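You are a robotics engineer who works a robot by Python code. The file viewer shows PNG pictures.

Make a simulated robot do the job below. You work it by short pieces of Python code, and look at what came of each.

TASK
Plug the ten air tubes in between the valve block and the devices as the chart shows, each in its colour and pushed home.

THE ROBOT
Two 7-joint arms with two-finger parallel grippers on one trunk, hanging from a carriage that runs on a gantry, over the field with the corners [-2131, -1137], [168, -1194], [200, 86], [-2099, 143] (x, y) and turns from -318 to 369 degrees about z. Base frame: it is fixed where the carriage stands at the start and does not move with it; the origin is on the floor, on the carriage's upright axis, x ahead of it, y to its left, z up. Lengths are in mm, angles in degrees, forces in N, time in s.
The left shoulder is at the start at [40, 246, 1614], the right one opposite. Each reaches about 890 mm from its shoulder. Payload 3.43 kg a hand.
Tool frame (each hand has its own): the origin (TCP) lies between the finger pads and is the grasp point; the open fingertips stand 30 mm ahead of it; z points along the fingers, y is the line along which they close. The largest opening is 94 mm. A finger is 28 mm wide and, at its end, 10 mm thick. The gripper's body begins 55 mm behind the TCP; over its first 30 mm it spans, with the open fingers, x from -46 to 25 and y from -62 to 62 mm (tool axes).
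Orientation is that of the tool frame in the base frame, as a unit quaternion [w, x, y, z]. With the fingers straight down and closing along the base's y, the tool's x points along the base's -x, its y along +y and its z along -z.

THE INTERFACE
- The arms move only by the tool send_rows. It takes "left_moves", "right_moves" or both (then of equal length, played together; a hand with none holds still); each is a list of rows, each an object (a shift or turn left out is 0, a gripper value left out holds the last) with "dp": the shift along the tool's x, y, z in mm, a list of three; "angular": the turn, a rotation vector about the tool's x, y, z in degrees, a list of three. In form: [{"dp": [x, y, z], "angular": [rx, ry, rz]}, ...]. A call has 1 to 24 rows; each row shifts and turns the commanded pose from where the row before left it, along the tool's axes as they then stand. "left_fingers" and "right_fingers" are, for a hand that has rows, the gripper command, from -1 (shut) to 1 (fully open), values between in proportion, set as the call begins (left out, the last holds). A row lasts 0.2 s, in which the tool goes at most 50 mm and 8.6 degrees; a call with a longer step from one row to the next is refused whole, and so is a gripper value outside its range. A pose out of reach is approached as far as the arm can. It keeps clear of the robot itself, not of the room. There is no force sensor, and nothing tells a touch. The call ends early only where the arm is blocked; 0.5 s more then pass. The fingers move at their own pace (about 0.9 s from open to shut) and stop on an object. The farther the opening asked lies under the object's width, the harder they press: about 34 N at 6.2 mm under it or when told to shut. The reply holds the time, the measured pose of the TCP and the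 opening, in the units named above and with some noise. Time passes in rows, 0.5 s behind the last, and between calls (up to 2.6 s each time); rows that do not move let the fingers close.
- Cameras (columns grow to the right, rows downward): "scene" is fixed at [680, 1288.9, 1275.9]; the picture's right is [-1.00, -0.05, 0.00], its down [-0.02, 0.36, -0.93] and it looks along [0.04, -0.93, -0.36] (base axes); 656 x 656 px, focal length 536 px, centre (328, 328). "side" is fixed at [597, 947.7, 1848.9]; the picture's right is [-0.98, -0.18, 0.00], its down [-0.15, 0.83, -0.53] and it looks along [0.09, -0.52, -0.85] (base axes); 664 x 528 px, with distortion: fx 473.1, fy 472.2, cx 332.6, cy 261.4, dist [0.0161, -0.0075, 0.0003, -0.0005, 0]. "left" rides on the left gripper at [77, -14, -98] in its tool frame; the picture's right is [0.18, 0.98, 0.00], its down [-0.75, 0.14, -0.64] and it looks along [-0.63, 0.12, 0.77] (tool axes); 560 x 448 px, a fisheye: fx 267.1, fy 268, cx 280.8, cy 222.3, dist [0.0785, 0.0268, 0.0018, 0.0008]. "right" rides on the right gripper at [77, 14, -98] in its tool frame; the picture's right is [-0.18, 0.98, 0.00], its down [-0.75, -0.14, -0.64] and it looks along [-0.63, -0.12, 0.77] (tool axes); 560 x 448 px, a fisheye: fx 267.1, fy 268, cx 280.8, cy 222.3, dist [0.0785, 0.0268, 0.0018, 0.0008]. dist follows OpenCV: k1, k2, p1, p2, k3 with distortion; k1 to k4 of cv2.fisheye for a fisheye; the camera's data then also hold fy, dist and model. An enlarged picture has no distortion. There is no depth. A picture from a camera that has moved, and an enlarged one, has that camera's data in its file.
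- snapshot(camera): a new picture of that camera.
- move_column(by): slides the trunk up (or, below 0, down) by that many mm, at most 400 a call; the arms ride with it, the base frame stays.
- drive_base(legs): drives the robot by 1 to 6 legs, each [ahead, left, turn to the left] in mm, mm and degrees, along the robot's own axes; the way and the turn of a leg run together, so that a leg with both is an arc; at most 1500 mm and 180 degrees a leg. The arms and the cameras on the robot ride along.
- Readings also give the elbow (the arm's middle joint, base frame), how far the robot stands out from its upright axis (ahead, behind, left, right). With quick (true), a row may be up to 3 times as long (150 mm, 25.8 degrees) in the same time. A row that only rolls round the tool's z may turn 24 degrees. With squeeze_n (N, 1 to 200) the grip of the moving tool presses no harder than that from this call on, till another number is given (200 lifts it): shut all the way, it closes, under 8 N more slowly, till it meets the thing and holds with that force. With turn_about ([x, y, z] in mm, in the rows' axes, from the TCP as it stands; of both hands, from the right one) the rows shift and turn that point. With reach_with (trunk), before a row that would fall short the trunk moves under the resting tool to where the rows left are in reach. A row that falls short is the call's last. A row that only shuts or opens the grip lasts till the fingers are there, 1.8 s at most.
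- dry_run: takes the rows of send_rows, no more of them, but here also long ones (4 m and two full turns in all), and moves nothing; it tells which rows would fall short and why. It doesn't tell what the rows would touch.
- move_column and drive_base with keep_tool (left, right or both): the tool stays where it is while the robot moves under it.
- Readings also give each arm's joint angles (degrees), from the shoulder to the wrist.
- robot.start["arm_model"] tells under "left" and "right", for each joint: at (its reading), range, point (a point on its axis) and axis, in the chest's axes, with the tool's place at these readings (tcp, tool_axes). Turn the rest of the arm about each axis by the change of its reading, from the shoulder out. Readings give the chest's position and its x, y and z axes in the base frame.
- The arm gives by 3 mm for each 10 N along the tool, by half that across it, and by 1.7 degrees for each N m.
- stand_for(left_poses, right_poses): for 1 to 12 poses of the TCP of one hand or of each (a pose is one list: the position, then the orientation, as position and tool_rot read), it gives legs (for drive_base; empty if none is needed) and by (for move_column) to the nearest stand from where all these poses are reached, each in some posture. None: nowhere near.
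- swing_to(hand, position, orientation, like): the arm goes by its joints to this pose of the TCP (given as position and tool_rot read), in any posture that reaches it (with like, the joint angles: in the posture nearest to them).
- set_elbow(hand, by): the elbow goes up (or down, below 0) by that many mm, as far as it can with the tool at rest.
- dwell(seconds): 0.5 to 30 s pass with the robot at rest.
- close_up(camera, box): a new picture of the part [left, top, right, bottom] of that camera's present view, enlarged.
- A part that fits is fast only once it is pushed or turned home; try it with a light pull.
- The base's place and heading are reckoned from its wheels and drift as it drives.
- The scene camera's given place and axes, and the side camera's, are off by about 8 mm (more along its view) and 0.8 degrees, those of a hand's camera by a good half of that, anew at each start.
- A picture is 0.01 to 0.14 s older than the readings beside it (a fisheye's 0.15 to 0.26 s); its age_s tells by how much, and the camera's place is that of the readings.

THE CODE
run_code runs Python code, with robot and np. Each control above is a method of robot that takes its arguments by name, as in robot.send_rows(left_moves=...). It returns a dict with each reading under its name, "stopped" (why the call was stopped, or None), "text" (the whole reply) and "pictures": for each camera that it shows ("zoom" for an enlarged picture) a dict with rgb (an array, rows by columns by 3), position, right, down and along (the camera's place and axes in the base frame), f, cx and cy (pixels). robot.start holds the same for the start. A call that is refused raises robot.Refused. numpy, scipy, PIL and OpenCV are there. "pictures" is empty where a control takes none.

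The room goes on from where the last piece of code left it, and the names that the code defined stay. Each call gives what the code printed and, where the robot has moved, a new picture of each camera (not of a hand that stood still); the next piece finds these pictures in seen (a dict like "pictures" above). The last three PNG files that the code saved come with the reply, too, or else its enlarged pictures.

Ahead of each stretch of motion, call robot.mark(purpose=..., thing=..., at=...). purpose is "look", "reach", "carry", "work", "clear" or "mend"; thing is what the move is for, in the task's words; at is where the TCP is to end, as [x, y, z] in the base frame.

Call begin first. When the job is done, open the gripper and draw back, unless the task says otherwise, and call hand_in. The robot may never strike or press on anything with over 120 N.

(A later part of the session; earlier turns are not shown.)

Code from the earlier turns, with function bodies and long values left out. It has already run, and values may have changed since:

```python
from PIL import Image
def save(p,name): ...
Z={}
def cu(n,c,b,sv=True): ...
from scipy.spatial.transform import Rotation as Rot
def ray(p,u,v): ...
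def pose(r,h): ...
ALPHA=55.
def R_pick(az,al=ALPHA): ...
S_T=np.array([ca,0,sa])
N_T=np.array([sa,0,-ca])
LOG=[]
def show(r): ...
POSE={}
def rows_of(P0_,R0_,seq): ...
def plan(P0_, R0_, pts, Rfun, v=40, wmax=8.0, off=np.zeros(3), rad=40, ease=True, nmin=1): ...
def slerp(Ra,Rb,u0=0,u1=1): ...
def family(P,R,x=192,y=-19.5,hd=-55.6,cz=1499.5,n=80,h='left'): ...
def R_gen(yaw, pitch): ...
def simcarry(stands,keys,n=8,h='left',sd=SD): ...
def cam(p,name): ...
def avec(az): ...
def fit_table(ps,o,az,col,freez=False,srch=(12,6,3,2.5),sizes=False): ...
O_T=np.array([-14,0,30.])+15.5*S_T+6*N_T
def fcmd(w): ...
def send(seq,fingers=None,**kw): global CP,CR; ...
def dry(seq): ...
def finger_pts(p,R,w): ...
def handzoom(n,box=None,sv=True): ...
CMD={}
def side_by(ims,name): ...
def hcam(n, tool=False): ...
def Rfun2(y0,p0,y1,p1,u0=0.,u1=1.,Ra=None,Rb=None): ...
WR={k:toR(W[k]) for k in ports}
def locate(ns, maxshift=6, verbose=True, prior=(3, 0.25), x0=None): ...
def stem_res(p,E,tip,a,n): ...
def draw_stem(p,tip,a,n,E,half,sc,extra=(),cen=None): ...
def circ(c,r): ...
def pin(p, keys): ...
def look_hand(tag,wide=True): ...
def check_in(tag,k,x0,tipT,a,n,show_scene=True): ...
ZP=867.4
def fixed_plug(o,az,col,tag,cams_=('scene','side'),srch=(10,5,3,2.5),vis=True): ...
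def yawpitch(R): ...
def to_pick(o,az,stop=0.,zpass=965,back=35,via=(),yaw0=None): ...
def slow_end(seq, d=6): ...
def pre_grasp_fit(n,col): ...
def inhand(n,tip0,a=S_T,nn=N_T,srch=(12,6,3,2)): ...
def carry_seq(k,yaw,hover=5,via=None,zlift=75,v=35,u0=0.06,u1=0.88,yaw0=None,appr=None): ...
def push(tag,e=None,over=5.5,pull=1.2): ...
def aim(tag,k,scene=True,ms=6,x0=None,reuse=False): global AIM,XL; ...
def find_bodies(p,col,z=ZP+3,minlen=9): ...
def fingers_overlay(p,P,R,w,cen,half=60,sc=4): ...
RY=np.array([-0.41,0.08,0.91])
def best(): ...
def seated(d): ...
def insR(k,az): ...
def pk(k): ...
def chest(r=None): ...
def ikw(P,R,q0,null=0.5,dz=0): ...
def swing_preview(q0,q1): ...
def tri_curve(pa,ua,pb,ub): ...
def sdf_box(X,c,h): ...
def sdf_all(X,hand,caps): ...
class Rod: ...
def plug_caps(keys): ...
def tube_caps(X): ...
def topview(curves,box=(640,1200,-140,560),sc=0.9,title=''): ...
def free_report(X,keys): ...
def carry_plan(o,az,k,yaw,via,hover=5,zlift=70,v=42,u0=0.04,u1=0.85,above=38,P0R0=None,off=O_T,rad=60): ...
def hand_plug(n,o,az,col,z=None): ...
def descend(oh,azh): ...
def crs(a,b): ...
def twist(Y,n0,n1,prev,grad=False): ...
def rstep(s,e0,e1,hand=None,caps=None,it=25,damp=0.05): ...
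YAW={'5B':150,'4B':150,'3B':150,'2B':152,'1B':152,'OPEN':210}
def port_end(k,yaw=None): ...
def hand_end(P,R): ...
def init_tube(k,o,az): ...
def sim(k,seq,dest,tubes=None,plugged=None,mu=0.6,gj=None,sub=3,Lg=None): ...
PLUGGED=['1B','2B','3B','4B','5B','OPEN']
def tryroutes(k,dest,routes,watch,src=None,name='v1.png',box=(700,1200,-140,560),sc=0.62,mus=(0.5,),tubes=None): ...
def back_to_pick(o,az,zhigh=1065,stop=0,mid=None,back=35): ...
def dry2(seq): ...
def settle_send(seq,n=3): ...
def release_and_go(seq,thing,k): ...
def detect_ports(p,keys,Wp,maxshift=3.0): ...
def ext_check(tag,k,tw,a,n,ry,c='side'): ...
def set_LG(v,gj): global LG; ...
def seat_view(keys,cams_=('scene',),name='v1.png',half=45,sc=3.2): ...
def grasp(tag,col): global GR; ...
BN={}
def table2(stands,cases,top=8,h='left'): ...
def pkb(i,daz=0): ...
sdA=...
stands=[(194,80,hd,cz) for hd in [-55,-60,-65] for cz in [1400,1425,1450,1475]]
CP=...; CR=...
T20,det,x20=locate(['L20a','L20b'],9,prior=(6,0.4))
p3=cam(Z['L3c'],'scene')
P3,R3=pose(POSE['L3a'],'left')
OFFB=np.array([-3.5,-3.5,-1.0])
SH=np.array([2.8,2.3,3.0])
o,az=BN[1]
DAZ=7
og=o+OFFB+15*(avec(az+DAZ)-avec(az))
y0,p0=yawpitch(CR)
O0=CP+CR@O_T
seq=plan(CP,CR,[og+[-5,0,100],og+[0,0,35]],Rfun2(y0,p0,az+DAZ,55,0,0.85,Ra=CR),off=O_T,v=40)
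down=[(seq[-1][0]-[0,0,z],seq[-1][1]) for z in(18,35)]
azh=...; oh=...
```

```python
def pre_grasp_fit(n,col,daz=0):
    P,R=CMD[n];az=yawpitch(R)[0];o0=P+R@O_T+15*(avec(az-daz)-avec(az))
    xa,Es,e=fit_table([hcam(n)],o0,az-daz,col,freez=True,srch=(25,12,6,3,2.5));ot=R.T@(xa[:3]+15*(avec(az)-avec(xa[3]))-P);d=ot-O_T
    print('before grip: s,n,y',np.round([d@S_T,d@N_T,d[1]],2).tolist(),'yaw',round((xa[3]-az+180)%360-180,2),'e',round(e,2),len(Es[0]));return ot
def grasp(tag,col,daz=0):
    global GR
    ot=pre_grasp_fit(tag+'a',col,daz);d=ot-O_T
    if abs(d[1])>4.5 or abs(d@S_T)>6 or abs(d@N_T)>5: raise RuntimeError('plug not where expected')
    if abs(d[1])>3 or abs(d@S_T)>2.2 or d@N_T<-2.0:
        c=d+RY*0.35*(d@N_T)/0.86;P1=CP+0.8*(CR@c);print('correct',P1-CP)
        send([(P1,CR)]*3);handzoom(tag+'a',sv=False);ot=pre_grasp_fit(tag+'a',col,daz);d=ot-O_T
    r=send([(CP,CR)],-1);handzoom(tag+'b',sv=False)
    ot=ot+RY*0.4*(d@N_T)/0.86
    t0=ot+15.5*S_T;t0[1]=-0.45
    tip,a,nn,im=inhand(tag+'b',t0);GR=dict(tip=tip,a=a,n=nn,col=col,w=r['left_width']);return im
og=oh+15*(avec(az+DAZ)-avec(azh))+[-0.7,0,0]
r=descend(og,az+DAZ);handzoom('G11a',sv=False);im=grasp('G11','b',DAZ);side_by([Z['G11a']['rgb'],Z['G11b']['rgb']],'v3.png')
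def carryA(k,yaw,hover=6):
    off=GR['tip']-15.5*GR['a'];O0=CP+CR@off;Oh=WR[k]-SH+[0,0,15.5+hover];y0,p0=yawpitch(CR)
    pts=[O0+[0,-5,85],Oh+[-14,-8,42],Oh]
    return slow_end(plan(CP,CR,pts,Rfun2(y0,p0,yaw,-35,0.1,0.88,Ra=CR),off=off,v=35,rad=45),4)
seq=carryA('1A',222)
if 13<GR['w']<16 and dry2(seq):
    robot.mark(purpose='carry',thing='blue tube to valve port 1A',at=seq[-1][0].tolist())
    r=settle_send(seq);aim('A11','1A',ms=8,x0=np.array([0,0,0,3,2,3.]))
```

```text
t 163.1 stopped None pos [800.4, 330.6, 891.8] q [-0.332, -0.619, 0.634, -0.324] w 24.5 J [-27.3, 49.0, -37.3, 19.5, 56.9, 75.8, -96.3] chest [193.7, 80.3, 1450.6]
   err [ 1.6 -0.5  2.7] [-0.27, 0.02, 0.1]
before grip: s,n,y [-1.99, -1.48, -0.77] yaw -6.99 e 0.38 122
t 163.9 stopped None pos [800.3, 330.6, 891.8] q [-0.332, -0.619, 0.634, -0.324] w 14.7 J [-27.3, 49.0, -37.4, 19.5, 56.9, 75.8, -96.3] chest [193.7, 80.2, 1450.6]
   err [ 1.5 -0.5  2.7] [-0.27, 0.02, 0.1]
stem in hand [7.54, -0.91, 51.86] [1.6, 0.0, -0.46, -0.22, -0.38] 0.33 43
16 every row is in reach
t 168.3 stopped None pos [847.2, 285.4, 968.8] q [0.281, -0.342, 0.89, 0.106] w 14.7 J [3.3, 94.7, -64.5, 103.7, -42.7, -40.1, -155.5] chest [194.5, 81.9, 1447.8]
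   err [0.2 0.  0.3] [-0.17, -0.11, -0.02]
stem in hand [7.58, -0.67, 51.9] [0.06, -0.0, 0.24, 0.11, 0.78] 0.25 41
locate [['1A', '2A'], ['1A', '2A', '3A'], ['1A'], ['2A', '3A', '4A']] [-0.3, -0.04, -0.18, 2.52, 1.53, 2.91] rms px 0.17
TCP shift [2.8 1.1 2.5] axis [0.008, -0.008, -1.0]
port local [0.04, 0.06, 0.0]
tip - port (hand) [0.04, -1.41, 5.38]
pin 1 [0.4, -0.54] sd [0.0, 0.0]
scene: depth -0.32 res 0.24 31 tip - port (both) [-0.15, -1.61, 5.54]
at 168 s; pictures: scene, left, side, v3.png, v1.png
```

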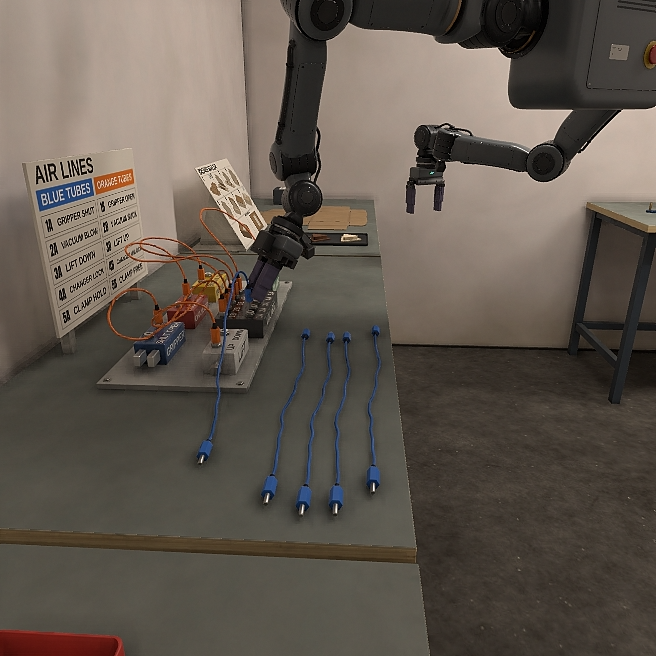

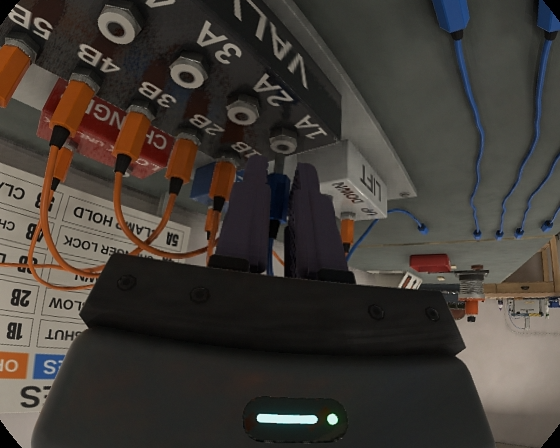

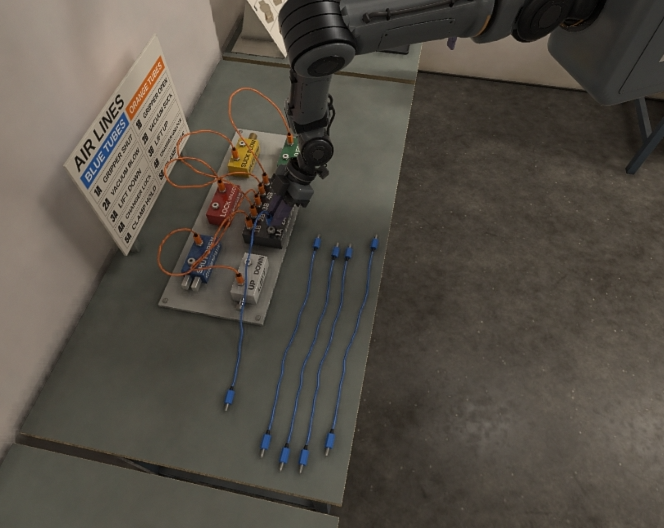

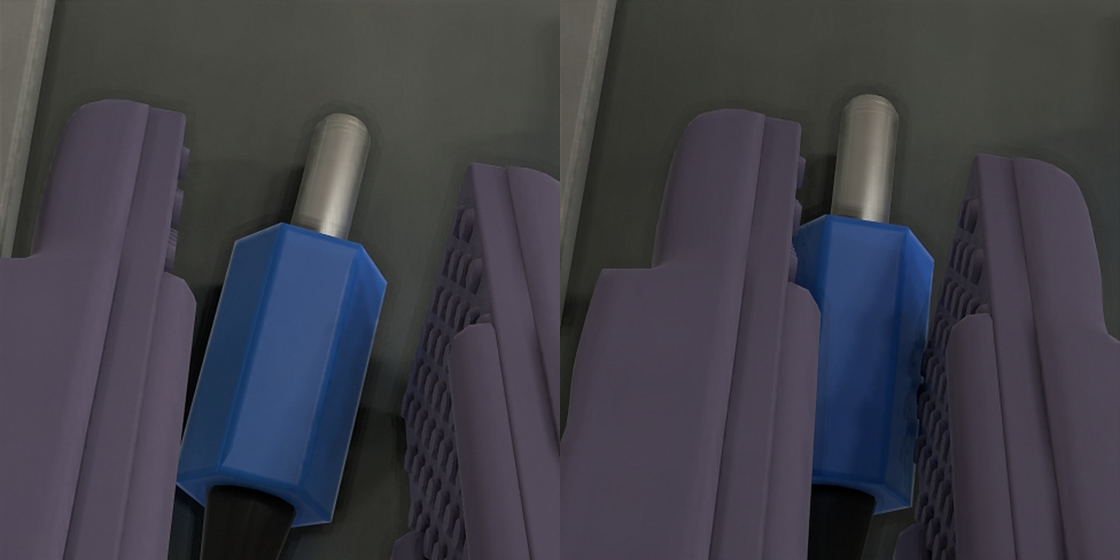

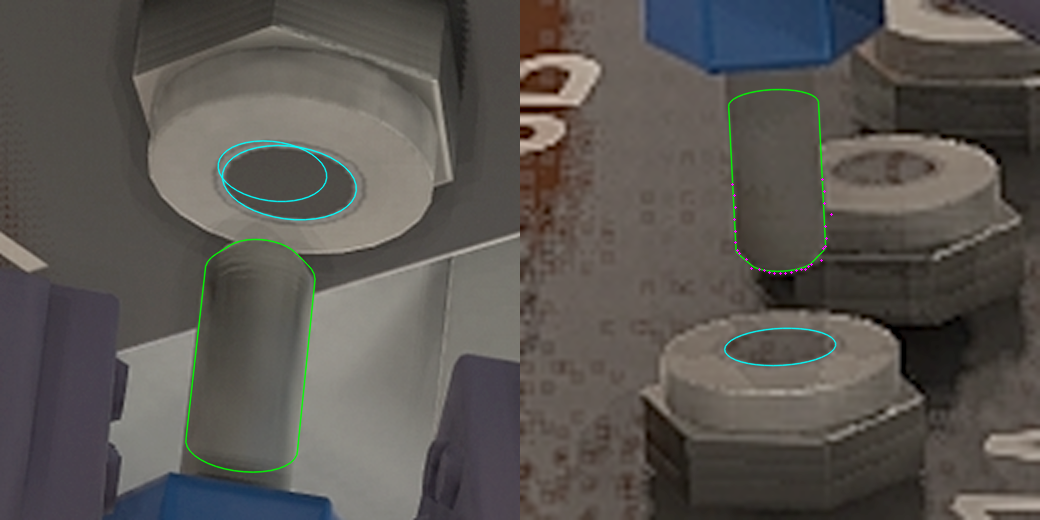

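```python
def do_push(tag,w=0.8):
    dd=0.
    if AIM['e2'] is not None:
        dd=float((AIM['e2']-AIM['e'])@(CR@RY))
        if abs(dd)>1.8: raise RuntimeError('cameras disagree')
    GR['tip']=GR['tip']+w*dd*RY
    d=push(tag,AIM['e']+w*dd*(CR@RY));k=AIM['k'];YAW[k]=yawpitch(CR)[0];PLUGGED.append(k);return d
def near_pick(o,az):
    y0,p0=yawpitch(CR);O0=CP+CR@O_T;Ob=O0-CR[:,2]*35
    pts=[Ob,np.array([o[0]+0.15*(Ob[0]-o[0]),o[1],965.]),o+[0,0,45],o];Ls=np.linalg.norm(np.diff([O0]+pts,axis=0),axis=1);T=Ls.sum()
    return slow_end(plan(CP,CR,pts,Rfun2(y0,p0,az,ALPHA,30/T,1-35/T,Ra=CR),off=O_T,v=38,rad=45),5)
def blue_near(i,off):
    o,az=BN[i];ox,azx,ims=fixed_plug(o,az,'b',f'PB{i}');
    if np.linalg.norm(ox-o)>3: side_by(ims,'v3.png');raise RuntimeError('plug moved?')
    seq=near_pick(np.r_[o[:2],ZP]+off,az)
    if dry2(seq):
        r=release_and_go(seq,f'blue tube for {i}A, valve end',f'{i-1}A');handzoom(f'G1{i}a',sv=False);grasp(f'G1{i}','b')
        seq=carryA(f'{i}A',224)
        if 13<GR['w']<16 and dry2(seq):
            robot.mark(purpose='carry',thing=f'blue tube to valve port {i}A',at=seq[-1][0].tolist())
            r=settle_send(seq);aim(f'A1{i}',f'{i}A',ms=8,x0=np.array([0,0,0,3,2,3.]))
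d=do_push('S11');seat_view(['1A'],('scene',),'v3.png')
if -17.5<d[2]<-15.3: blue_near(2,np.array([-3.6,-3.2,-1.5]))
```

```text
t 170.8 stopped None pos [847.0, 286.3, 948.2] q [0.281, -0.343, 0.89, 0.105] w 14.7 J [2.5, 91.6, -64.8, 100.4, -40.4, -40.7, -157.5] chest [194.5, 81.7, 1447.6]
   err [-0.1 -0.6  0.3] [-0.31, -0.16, 0.05]
locate [[], ['2A', '3A'], [], ['2A', '3A', '4A']] [-0.11, -0.03, 0.04, 2.6, 0.82, 1.78] rms px 0.06
TCP shift [2.6 0.8 1.7] SEATED tip [-0.32, -0.0, -15.91]
plug [758.18, 278.81, 867.55, 269.07] 0.24 [35, 41]
17 every row is in reach
t 171.9 stopped None pos [847.2, 287.7, 949.3] q [0.281, -0.343, 0.89, 0.105] w 24.4 J [2.4, 91.8, -64.9, 100.6, -40.3, -40.6, -157.5] chest [194.6, 82.0, 1447.8]
   err [0.1 0.8 1.4] [-0.31, -0.16, 0.05]
t 176.1 stopped None pos [757.5, 307.1, 889.9] q [-0.33, -0.621, 0.633, -0.324] w 24.4 J [-26.2, 56.4, -73.7, 31.3, 80.3, 41.6, -82.4] chest [193.2, 81.6, 1448.9]
   err [ 2.4 -0.5  1.3] [-0.09, -0.02, -0.11]
before grip: s,n,y [-0.01, -1.33, -0.05] yaw -0.04 e 0.49 118
t 176.6 stopped None pos [757.9, 307.1, 890.0] q [-0.329, -0.621, 0.633, -0.325] w 14.6 J [-26.2, 56.4, -73.6, 31.2, 80.3, 41.7, -82.4] chest [193.3, 81.6, 1448.9]
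   err [ 2.8 -0.5  1.4] [-0.09, -0.16, -0.04]
stem in hand [7.96, -0.57, 52.3] [0.19, 0.0, -0.12, -0.14, 0.05] 0.34 40
16 every row is in reach
t 180.5 stopped None pos [847.8, 247.8, 970.8] q [0.279, -0.357, 0.885, 0.11] w 14.6 J [-35.0, 90.7, -18.7, 102.5, -53.2, -41.2, -150.5] chest [193.2, 81.6, 1448.9]
   err [ 1.2 -0.9  1.6] [-0.26, -0.1, -0.14]
stem in hand [8.17, -0.41, 52.59] [0.36, 0.0, 0.16, -0.1, 0.5] 0.57 39
locate [['2A'], ['DOWN', '2A', '3A', '4A'], ['2A'], ['LOCK', '4A', '5A']] [-0.18, -0.26, -0.14, 2.8, 2.19, 2.62] rms px 0.34
TCP shift [3.2 1.9 2.7] axis [0.006, -0.001, -1.0]
port local [0.01, -0.0, 0.0]
tip - port (hand) [0.55, -0.47, 5.33]
pin 1 [0.61, -0.53] sd [0.0, 0.0]
scene: depth 0.27 res 0.46 20 tip - port (both) [0.7, -0.29, 5.2]
at 181 s; pictures: scene, left, side, v2.png, v3.png, v1.png
```

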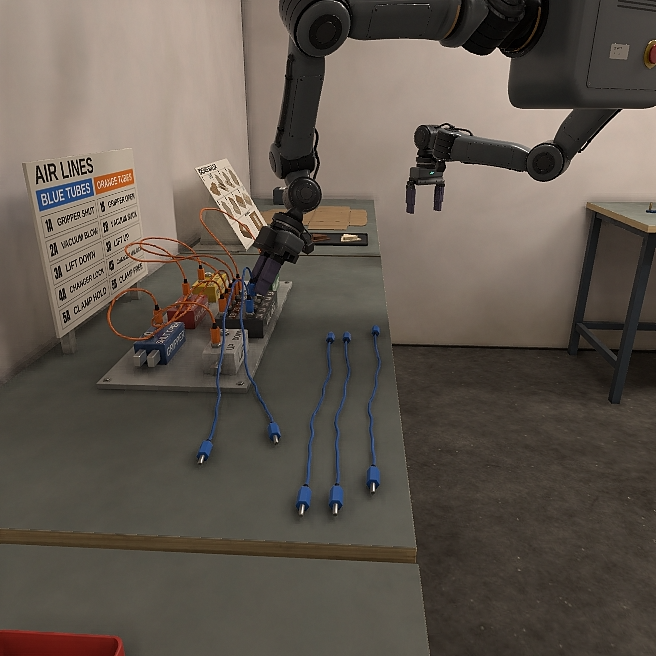

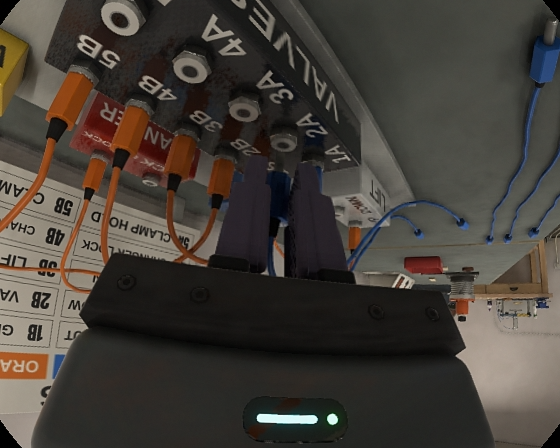

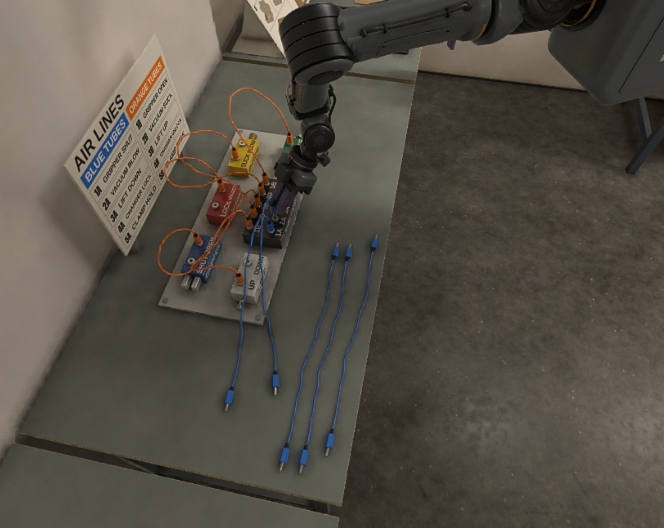

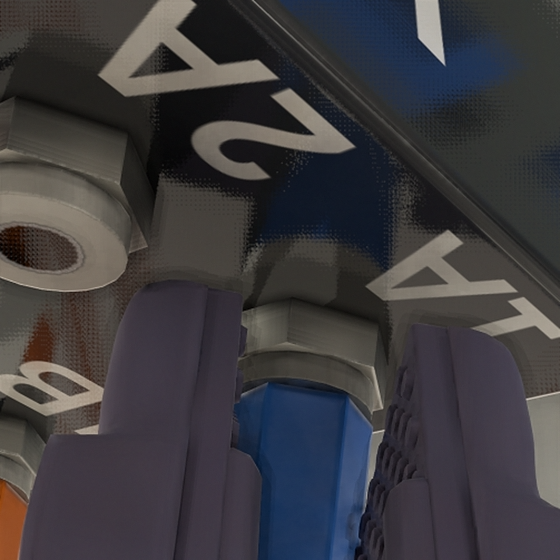

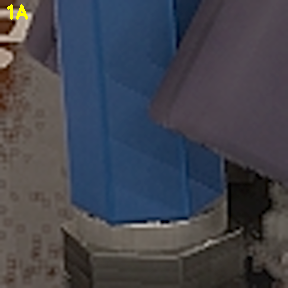

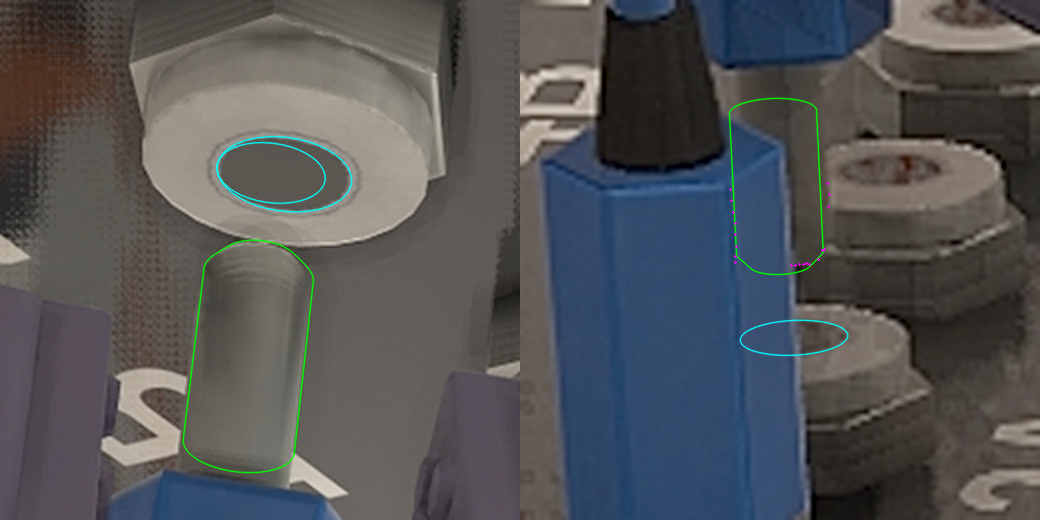

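```python
side_by([ext_check('A12','2A',WR['2A']+AIM['e'],CR@GR['a'],CR@GR['n'],CR@RY)],'v3.png')
def tip_now(tag,k,x0):
    ns=look_hand(tag);T,det,x=locate(ns,4,x0=x0);Rt=T[0]@CR;Pt=T[0]@CP+T[1];d=Pt+Rt@GR['tip']-WR[k];return d,x,sum(len(q) for q in det)
def push2(tag,e=None,over=5.5,pull=1.2):
    k=AIM['k'];e=AIM['e'] if e is None else e;P1=CP-[e[0],e[1],0];h=e[2]
    robot.mark(purpose='work',thing='push the plug home in '+k,at=(P1-[0,0,h+16.3]).tolist())
    r=send([(P1-[0,0,z],CR) for z in(max(h-2.5,0)*0.7,h-1.0,h+1.5,h+4.5,h+4.5)])
    d,x,n=tip_now(tag+'m',k,AIM['x']);print('entered',np.round(d,2).tolist(),n)
    if n<1 or d[2]>-2.6: save(Z[tag+'ma'],'v2.png');raise RuntimeError('stem may not have entered')
    r=send([(P1-[0,0,z],CR) for z in(h+9,h+14,h+18,h+16.3+over,h+16.3+over)]+[(P1-[0,0,h+16.3-pull],CR)]*3)
    d,x,n=tip_now(tag,k,AIM['x']-[0,0,0,0,0,pull]);print('SEATED tip',np.round(d,2).tolist(),n);save(Z[tag+'a'],'v2.png')
    YAW[k]=yawpitch(CR)[0];PLUGGED.append(k);return d
d=push2('S12')
if -17.5<d[2]<-15.3: blue_near(3,np.array([-3.6,-3.2,-1.8]))
```

```text
pin 1 [-0.01, -0.15] sd [0.0, 0.0]
side depth -0.75 res 0.26 -> [0.13, -0.96, 5.72]
t 181.8 stopped None pos [847.5, 249.9, 959.2] q [0.279, -0.358, 0.884, 0.112] w 14.6 J [-33.8, 87.3, -18.0, 100.7, -53.9, -43.1, -153.4] chest [193.3, 81.8, 1448.9]
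   err [ 1.4  0.7 -0.1] [-0.08, -0.06, 0.06]
locate [['2A', '3A'], ['2A', '3A', '4A'], [], ['LOCK', '3A', '4A', '5A']] [0.01, -0.24, -0.04, 3.41, 2.25, 2.74] rms px 0.37
entered [0.4, 0.52, -4.03] 9
t 183.4 stopped None pos [848.5, 249.7, 946.6] q [0.279, -0.358, 0.884, 0.112] w 14.6 J [-32.3, 84.0, -18.1, 98.6, -53.6, -44.7, -156.7] chest [193.2, 81.6, 1448.6]
   err [ 2.4  0.5 -2.1] [-0.08, -0.06, 0.06]
locate [['3A'], ['3A', '4A'], [], ['3A', '4A', '5A']] [0.12, -0.03, 0.05, 3.95, 2.02, 0.69] rms px 0.14
SEATED tip [0.46, 0.59, -16.84] 6
plug [707.11, 296.95, 867.27, 267.73] 0.24 [34, 41]
17 every row is in reach
t 184.2 stopped None pos [848.4, 247.5, 949.6] q [0.279, -0.358, 0.884, 0.112] w 24.7 J [-32.4, 84.4, -18.1, 98.9, -53.7, -44.6, -156.3] chest [193.3, 81.6, 1449.0]
   err [ 2.3 -1.7  0.9] [-0.08, -0.06, 0.06]
t 188.1 stopped None pos [706.0, 323.6, 887.7] q [-0.332, -0.616, 0.639, -0.32] w 24.7 J [-31.7, 59.3, -75.3, 43.0, 79.3, 37.5, -92.8] chest [193.7, 80.5, 1453.0]
   err [ 1.2 -2.2 -0.6] [0.09, 0.0, 0.17]
before grip: s,n,y [0.64, 0.83, -1.12] yaw 0.15 e 0.29 120
t 188.9 stopped None pos [706.4, 323.7, 887.5] q [-0.335, -0.613, 0.639, -0.321] w 14.4 J [-31.9, 58.3, -74.2, 41.4, 80.0, 38.5, -91.8] chest [193.9, 80.7, 1453.0]
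   err [ 1.6 -2.1 -0.8] [-0.3, 0.04, -0.13]
stem in hand [9.65, -0.58, 52.44] [0.1, 0.0, -0.13, -0.22, 0.3] 0.41 39
17 left hand would fall short: row 16, 17 (row 16: joint 1 at its end (1 is at the shoulder); short by 7.0 mm and 0.0 degrees; another posture of the arm reaches the last pose; with reach_with the robot looks for a place from which the rows are in reach)
at 189 s; pictures: scene, left, side, v3.png, v2.png
```

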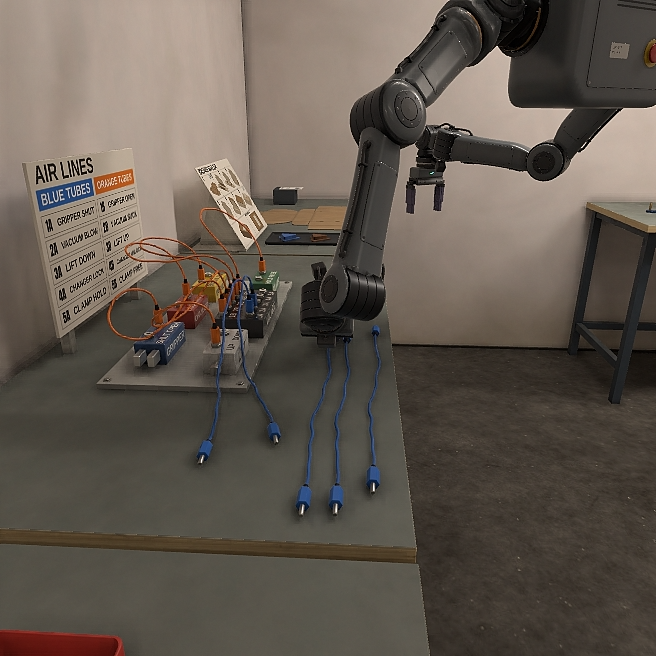

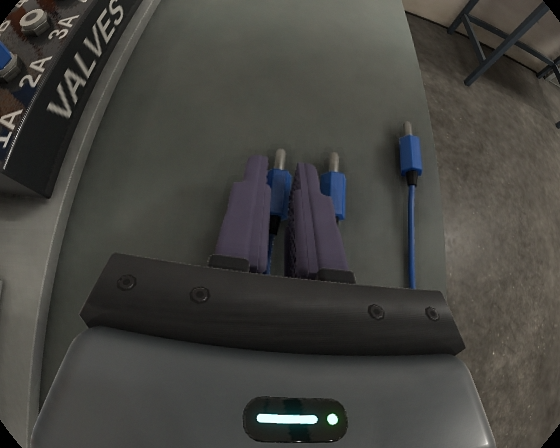

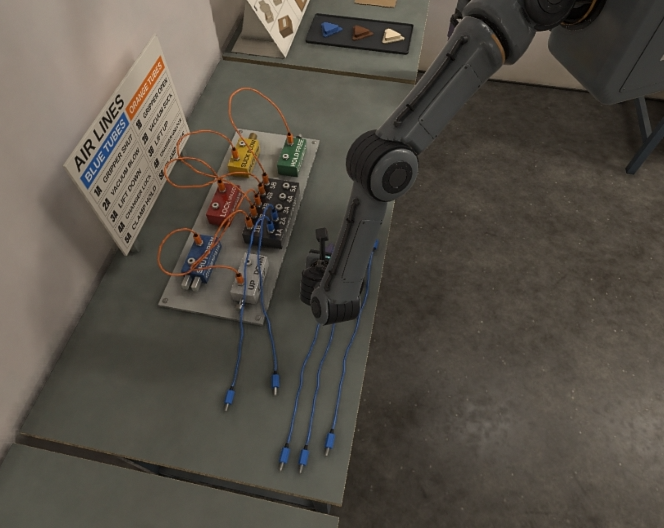

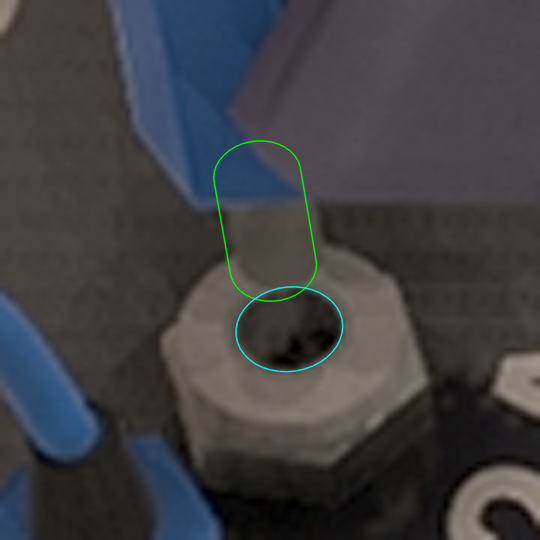

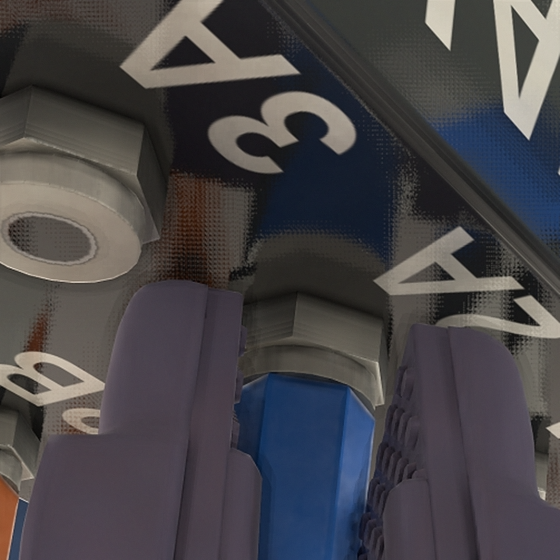

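```python
def carryA(k,yaw,hover=6,u0=0.1,u1=0.88,zl=85,ex=(0,-5)):
    off=GR['tip']-15.5*GR['a'];O0=CP+CR@off;Oh=WR[k]-SH+[0,0,15.5+hover];y0,p0=yawpitch(CR)
    pts=[O0+[ex[0],ex[1],zl],Oh+[-14,-8,42],Oh]
    return slow_end(plan(CP,CR,pts,Rfun2(y0,p0,yaw,-35,u0,u1,Ra=CR),off=off,v=35,rad=45),4)
def with_push(seq): return seq+[(seq[-1][0]-[0,0,z],seq[-1][1]) for z in(10,20,29)]
for yaw in(210,217,230,238):
    for u0,u1 in((0.1,0.88),(0.1,0.7),(0.3,0.92)):
        sq=with_push(carryA('3A',yaw,u0=u0,u1=u1));print(yaw,u0,u1,robot.dry_run(left_moves=rows_of(CP,CR,sq))['text'][:130])
```

```text
210 0.1 0.88 every row is in reach
210 0.1 0.7 every row is in reach
210 0.3 0.92 every row is in reach
217 0.1 0.88 every row is in reach
217 0.1 0.7 every row is in reach
217 0.3 0.92 every row is in reach
230 0.1 0.88 left hand would fall short: row 15, 16, 17, 18, 19 (row 15: joint 1 at its end (1 is at the shoulder); short by 12.0 mm and 0.0 de
230 0.1 0.7 left hand would fall short: row 16, 17, 19, 20, 21 (row 16: joint 1 at its end (1 is at the shoulder); short by 4.0 mm and 0.0 deg
230 0.3 0.92 left hand would fall short: row 17, 18, 19, 20, 21 (row 17: joint 1 at its end (1 is at the shoulder); short by 11.0 mm and 0.0 de
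238 0.1 0.88 left hand would fall short: row 14, 15, 17, 18, 19 (row 14: joint 1 at its end (1 is at the shoulder); short by 8.0 mm and 1.0 deg
238 0.1 0.7 left hand would fall short: row 15, 16, 17, 18, 19, 20 (row 15: joint 1 at its end (1 is at the shoulder); short by 12.0 mm and 0.
238 0.3 0.92 left hand would fall short: row 15, 16, 17, 18, 19, 20 (row 15: joint 1 at its end (1 is at the shoulder); short by 5.0 mm and 2.0
at 189 s; pictures: scene, side
```

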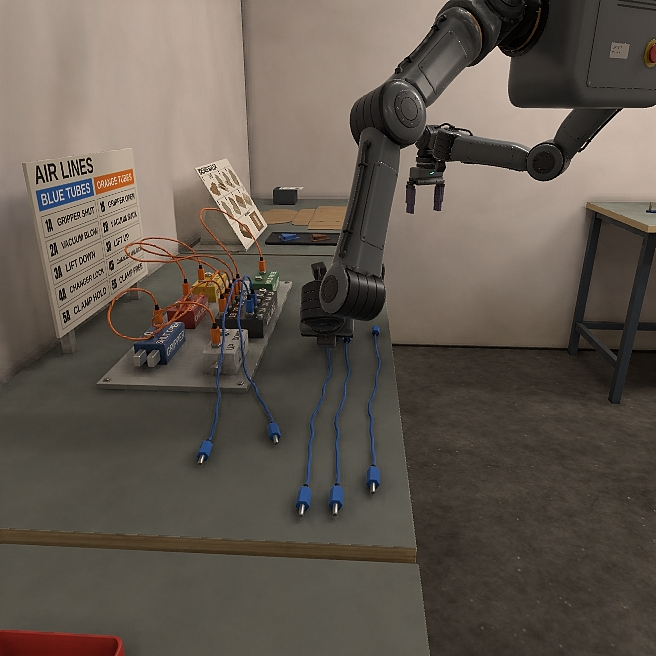

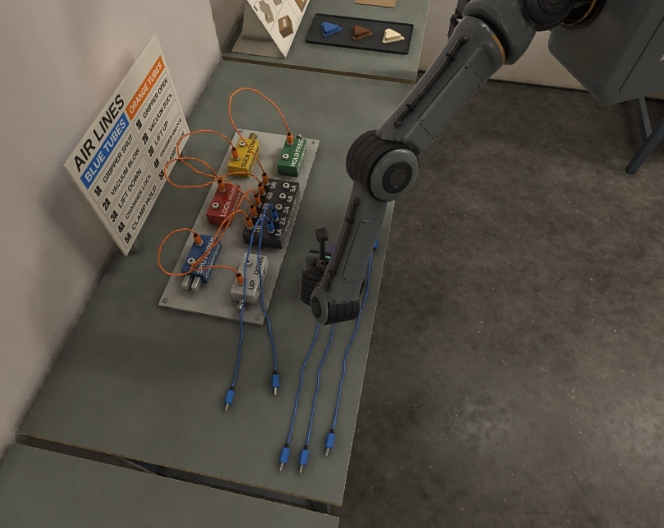

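```python
def aim_all(tag,k,x0=np.array([0,0,0,3,2,3.])):
    aim(tag,k,ms=8,x0=x0);im=ext_check(tag,k,WR[k]+AIM['e'],CR@GR['a'],CR@GR['n'],CR@RY)
    a=np.array(Image.open('v1.png'));side_by([a,im[10:530,60:480]],'v1.png')
def go_A(i,yaws=(213,208,218,203,198)):
    k=f'{i}A'
    for yaw in yaws:
        seq=carryA(k,yaw)
        if dry2(with_push(seq)):
            robot.mark(purpose='carry',thing=f'blue tube to valve port {k}',at=seq[-1][0].tolist())
            r=settle_send(seq);aim_all(f'A1{i}',k);return True
go_A(3)
```

```text
20 every row is in reach
t 193.0 stopped None pos [844.2, 216.6, 969.7] q [0.288, -0.272, 0.914, 0.085] w 14.3 J [-64.3, 111.6, -6.1, 107.5, -37.8, -37.4, -143.7] chest [192.3, 80.8, 1445.9]
   err [ 0.2 -0.4 -0.5] [-0.09, -0.0, 0.12]
stem in hand [9.66, -0.54, 52.45] [0.02, 0.0, 0.04, -0.06, -0.13] 0.37 40
locate [['3A', '4A'], ['DOWN', '3A', '4A', '5A'], ['3A'], ['4A', '5A']] [0.04, 0.05, 0.07, 3.61, 1.1, 2.08] rms px 0.24
TCP shift [3.5 1.2 2.1] axis [-0.0, 0.007, -1.0]
port local [-0.02, -0.03, 0.0]
tip - port (hand) [0.64, -0.86, 5.03]
pin 1 [0.43, -0.58] sd [0.0, 0.0]
scene: depth 0.32 res 0.66 16 tip - port (both) [0.86, -0.69, 4.87]
pin 1 [0.16, 0.02] sd [0.0, 0.0]
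side depth -1.26 res 0.25 -> [-0.21, -1.53, 5.67]
at 193 s; pictures: scene, left, side, v1.png
```

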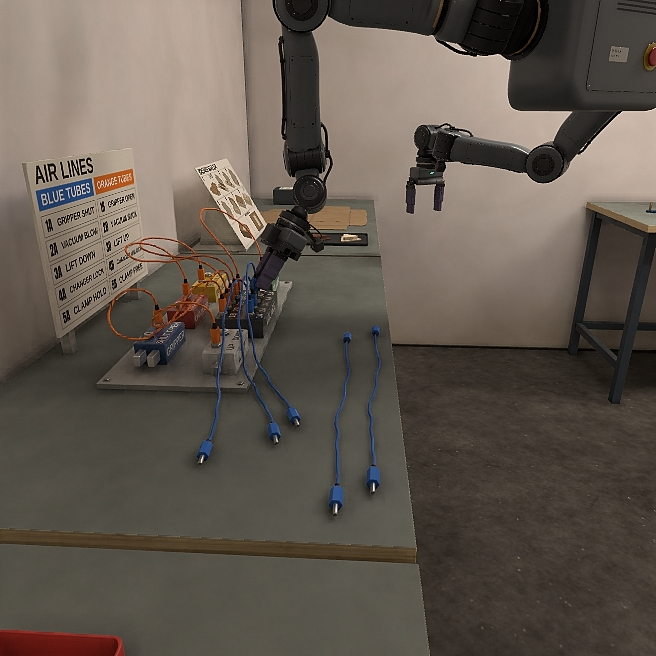

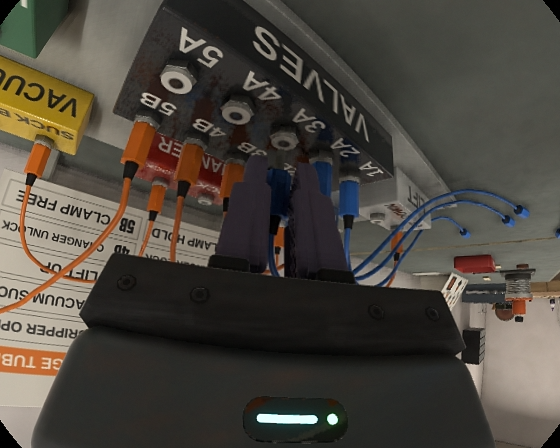

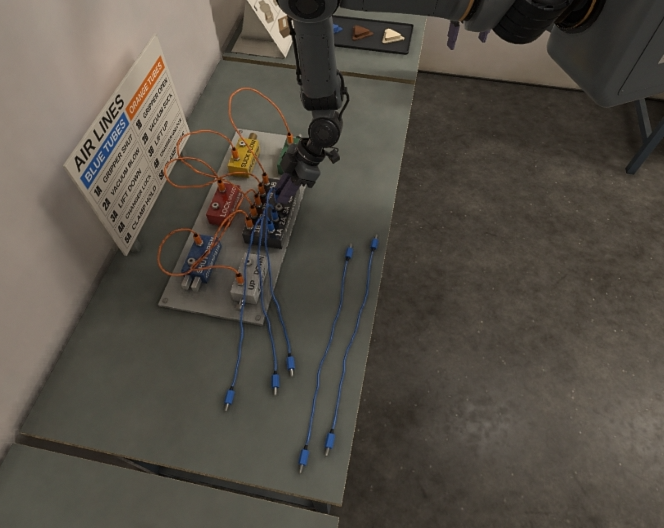

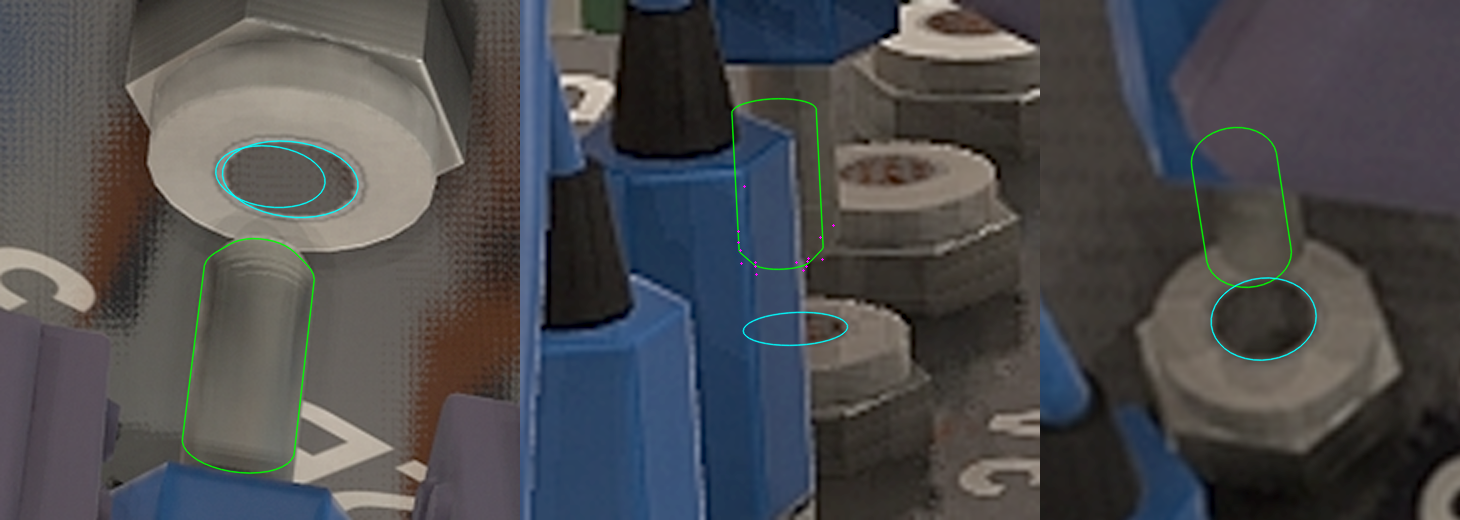

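```python
def adj(dd): GR['tip']=GR['tip']+dd*RY;return AIM['e']+dd*(CR@RY)
def fetch_near(i,off):
    o,az=BN[i];ox,azx,ims=fixed_plug(o,az,'b',f'PB{i}')
    if np.linalg.norm(ox-o)>3: side_by(ims,'v3.png');raise RuntimeError('plug moved?')
    seq=near_pick(np.r_[o[:2],ZP]+off,az)
    if not dry2(seq): return False
    r=release_and_go(seq,f'blue tube for {i}A, valve end',f'{i-1}A');handzoom(f'G1{i}a',sv=False);grasp(f'G1{i}','b');GR['tip']=GR['tip']-0.8*RY
    return 13<GR['w']<16
if dry(with_push([(CP,CR)])):
    d=push2('S13',adj(-1.1))
    if -17.5<d[2]<-15.3 and fetch_near(4,np.array([-3.3,-3.4,-1.3])): go_A(4)
```

```text
4 every row is in reach
t 194.5 stopped None pos [845.8, 218.3, 961.4] q [0.288, -0.272, 0.914, 0.085] w 14.3 J [-64.3, 103.0, 0.2, 105.9, -41.7, -40.6, -151.0] chest [193.1, 80.6, 1444.8]
   err [ 1.7 -0.1  1.2] [-0.09, -0.0, 0.12]
locate [['3A'], ['DOWN', '3A', '4A'], [], ['4A', '5A']] [0.01, 0.02, 0.06, 3.61, 1.09, 2.6] rms px 0.15
entered [0.03, -0.09, -3.97] 6
t 195.1 stopped None pos [845.6, 217.8, 960.2] q [0.288, -0.271, 0.915, 0.084] w 14.3 J [-65.5, 100.8, 3.0, 105.6, -42.8, -41.6, -152.7] chest [193.3, 82.1, 1445.0]
   err [ 1.5 -0.6 10.6] [-0.17, 0.01, -0.05]
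locate [[], [], [], []] [-0.0, -0.0, -0.0, -0.0, 0.0, 0.0] rms px nan
SEATED tip [-3.46, -1.31, -17.14] 0
plug [673.41, 293.95, 867.26, 267.13] 0.27 [33, 40]
17 every row is in reach
t 195.8 stopped None pos [845.5, 217.8, 960.2] q [0.288, -0.271, 0.915, 0.084] w 25.4 J [-65.4, 100.9, 2.9, 105.6, -42.8, -41.6, -152.7] chest [193.3, 82.1, 1444.9]
   err [ 1.4 -0.6 10.6] [-0.17, 0.01, -0.05]
t 199.8 stopped None pos [673.8, 322.5, 898.6] q [-0.333, -0.618, 0.634, -0.323] w 25.4 J [-31.1, 65.2, -84.2, 57.0, 80.7, 29.1, -100.4] chest [193.8, 81.5, 1445.8]
   err [ 1.2 -0.1  9.8] [-0.3, 0.12, 0.01]
before grip: s,n,y [3.85, -9.7, 0.88] yaw -0.98 e 0.03 86
Traceback (most recent call last):
  File "code83", line 12, in <module>
    if -17.5<d[2]<-15.3 and fetch_near(4,np.array([-3.3,-3.4,-1.3])): go_A(4)
                            ~~~~~~~~~~^^^^^^^^^^^^^^^^^^^^^^^^^^^^^^
  File "code83", line 8, in fetch_near
    r=release_and_go(seq,f'blue tube for {i}A, valve end',f'{i-1}A');handzoom(f'G1{i}a',sv=False);grasp(f'G1{i}','b');GR['tip']=GR['tip']-0.8*RY
                                                                                                  ~~~~~^^^^^^^^^^^^^^
  File "code78", line 9, in grasp
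    if abs(d[1])>4.5 or abs(d@S_T)>6 or abs(d@N_T)>5: raise RuntimeError('plug not where expected')
                                                      ^^^^^^^^^^^^^^^^^^^^^^^^^^^^^^^^^^^^^^^^^^^^^
RuntimeError: plug not where expected
at 200 s; pictures: scene, left, side, v2.png
```

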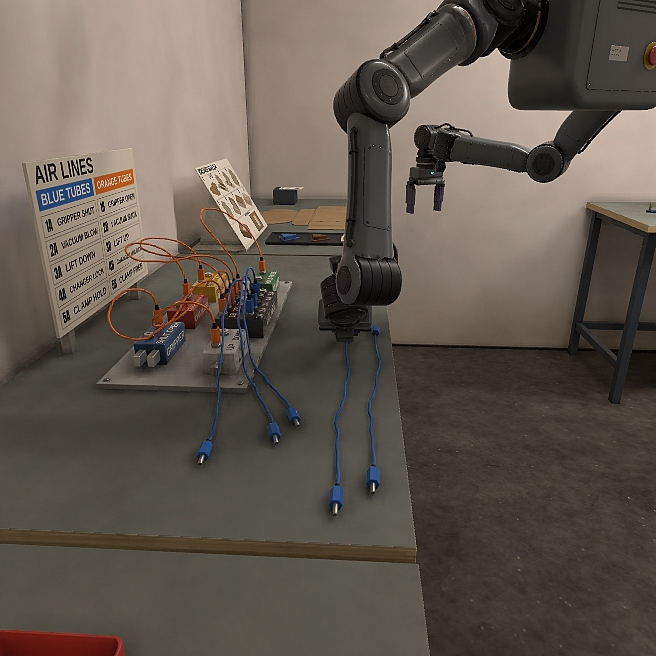

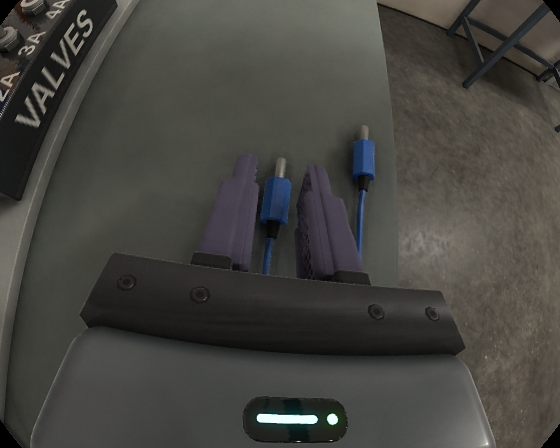

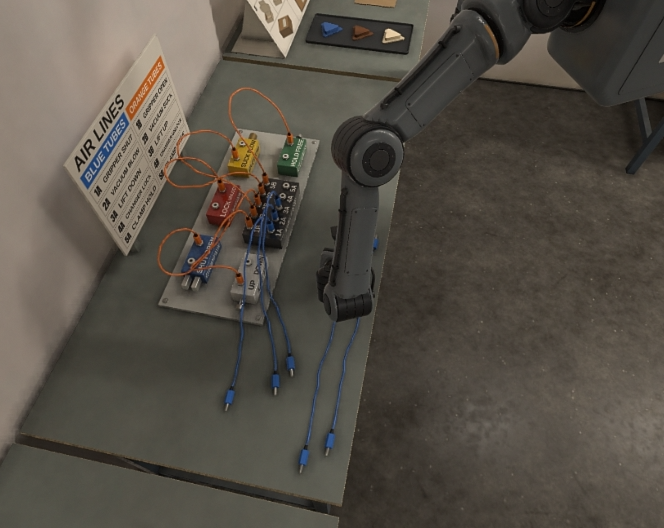

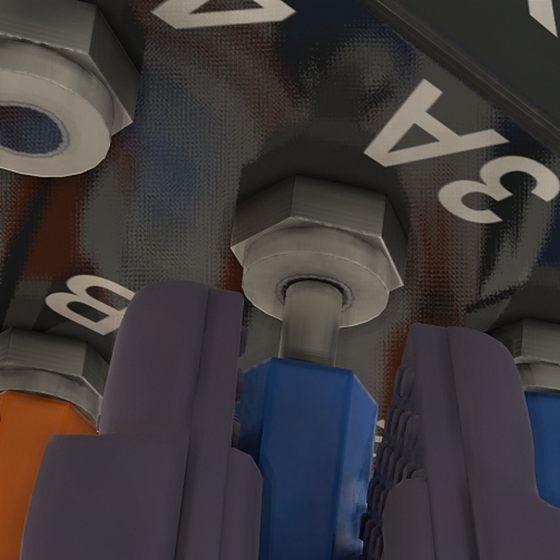

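```python
print([l for l in LOG[-3]['text'].split('\n') if not l.startswith(('left_','right_','chest','robot','stands','trunk'))])
p1=cam(cu('t14','side',[225,165,335,255]),'side');p2=cam(cu('t14c','scene',[195,235,305,345]),'scene');handzoom('t14h',[0,0,110,110])
```

```text
['t: 195.1', 'left hand out of reach, approached as far as the arm can: row 1 (row 1: joint 1 at its end (1 is at the shoulder); short by 4.0 mm and 0.0 degrees)', "left joints allow a turn about the tool's z of: [20.0, -360.0]"]
at 200 s; pictures: t14.png, t14c.png, t14h.png
```

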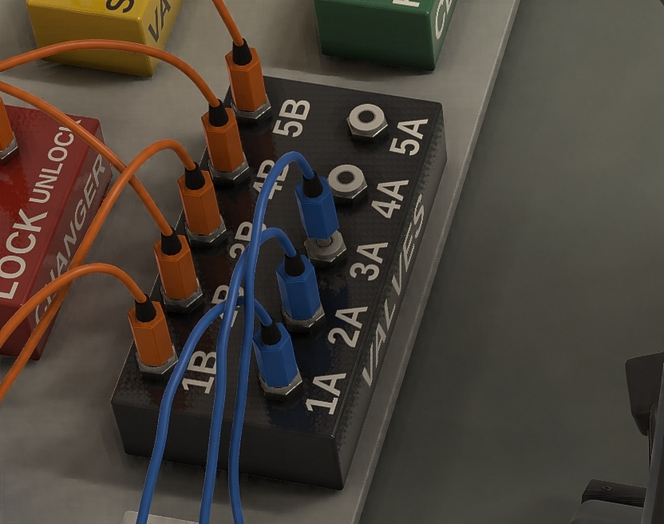

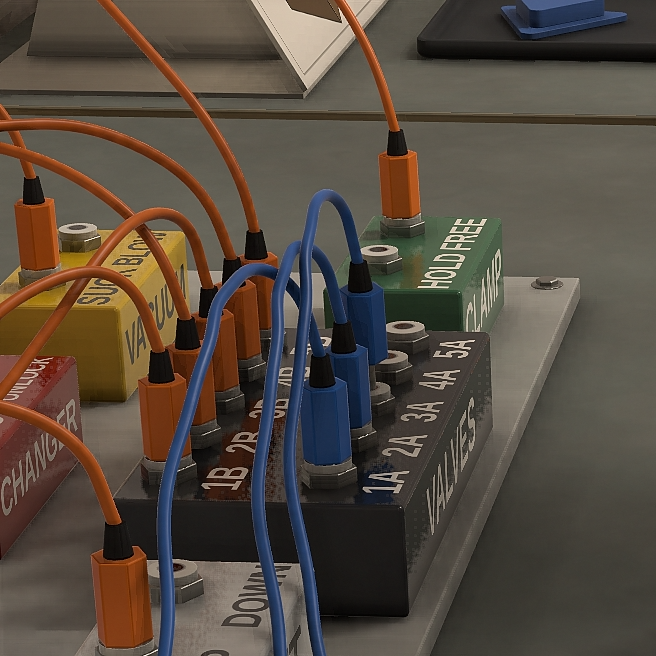

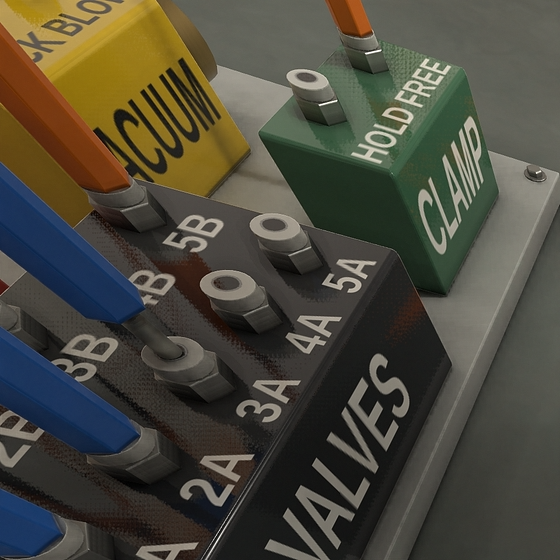

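```python
_send=send
def send(seq,fingers=None,**kw):
    global CP,CR
    r=None
    for i in range(0,len(seq),24):
        part=seq[i:i+24];a=dict(left_moves=rows_of(CP,CR,part),**kw)
        if fingers is not None: a['left_fingers']=fingers
        r=robot.send_rows(**a);CP,CR=part[-1][0].copy(),part[-1][1].copy();show(r)
        p,R=pose(r,'left');print('   err',p-CP,np.round(np.degrees(Rot.from_matrix(R@CR.T).as_rotvec()),2).tolist())
        if r['stopped'] or 'out of reach' in r['text']:
            print([l for l in r['text'].split('\n') if not l.startswith(('left_','right_','chest','robot','stands','trunk'))]);raise RuntimeError('call ended short')
    return r
CP=CP+[0,0,9.6]
for cz in(1446,1490,1520,1550):
  for hd in(-60.5,-70):
    out=[]
    for i in(3,5):
        R=R_gen(222,-35);P=WR[f'{i}A']-R@O_T
        q,m,el=family(P,R,193.5,81,hd,cz,n=150);g=(q[:,6]<0)&(q[:,2]<20)&(q[:,2]>-130);q,m=q[g],m[g];j=m.argmax();out.append(f"{i}A m={m[j]:.0f} {np.round(q[j]).astype(int).tolist()}")
    for i in(4,5):
        o,az=BN[i];R=R_pick(az);P=o-R@O_T
        q,m,el=family(P,R,193.5,81,hd,cz,n=150);g=(q[:,6]<0)&(q[:,2]<20)&(q[:,2]>-130);q,m=q[g],m[g]
        out.append(f"b{i} m={m.max():.0f} J4={q[m.argmax(),3]:.0f}" if len(m) else f'b{i} none')
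    print(cz,hd,' | '.join(out))
```

```text
1446 -60.5 3A m=24 [64, 84, -118, 100, -55, -42, -148] | 5A m=19 [69, 74, -118, 96, -65, -39, -138] | b4 m=18 J4=60 | b5 m=19 J4=75
1446 -70 3A m=31 [-35, 96, -35, 103, -41, -37, -141] | 5A m=26 [64, 86, -119, 101, -58, -39, -138] | b4 m=8 J4=51 | b5 m=12 J4=67
1490 -60.5 3A m=25 [61, 77, -122, 93, -48, -39, -147] | 5A m=26 [64, 68, -121, 89, -58, -37, -139] | b4 m=23 J4=46 | b5 m=25 J4=65
1490 -70 3A m=27 [48, 86, -118, 96, -40, -38, -145] | 5A m=32 [50, 80, -111, 94, -52, -38, -139] | b4 m=18 J4=30 | b5 m=16 J4=55
1520 -60.5 3A m=24 [53, 73, -118, 87, -45, -38, -148] | 5A m=29 [53, 66, -109, 83, -55, -39, -143] | b4 m=30 J4=35 | b5 m=28 J4=55
1520 -70 3A m=27 [40, 81, -113, 90, -37, -37, -145] | 5A m=33 [49, 75, -114, 88, -48, -37, -139] | b4 m=24 J4=26 | b5 m=20 J4=45
1550 -60.5 3A m=24 [49, 69, -117, 81, -41, -37, -148] | 5A m=29 [52, 61, -114, 78, -51, -36, -143] | b4 m=31 J4=33 | b5 m=32 J4=45
1550 -70 3A m=29 [39, 76, -115, 84, -34, -35, -143] | 5A m=33 [44, 71, -113, 82, -45, -35, -139] | b4 m=20 J4=22 | b5 m=27 J4=29
at 200 s; pictures: none, as the robot has not moved
```

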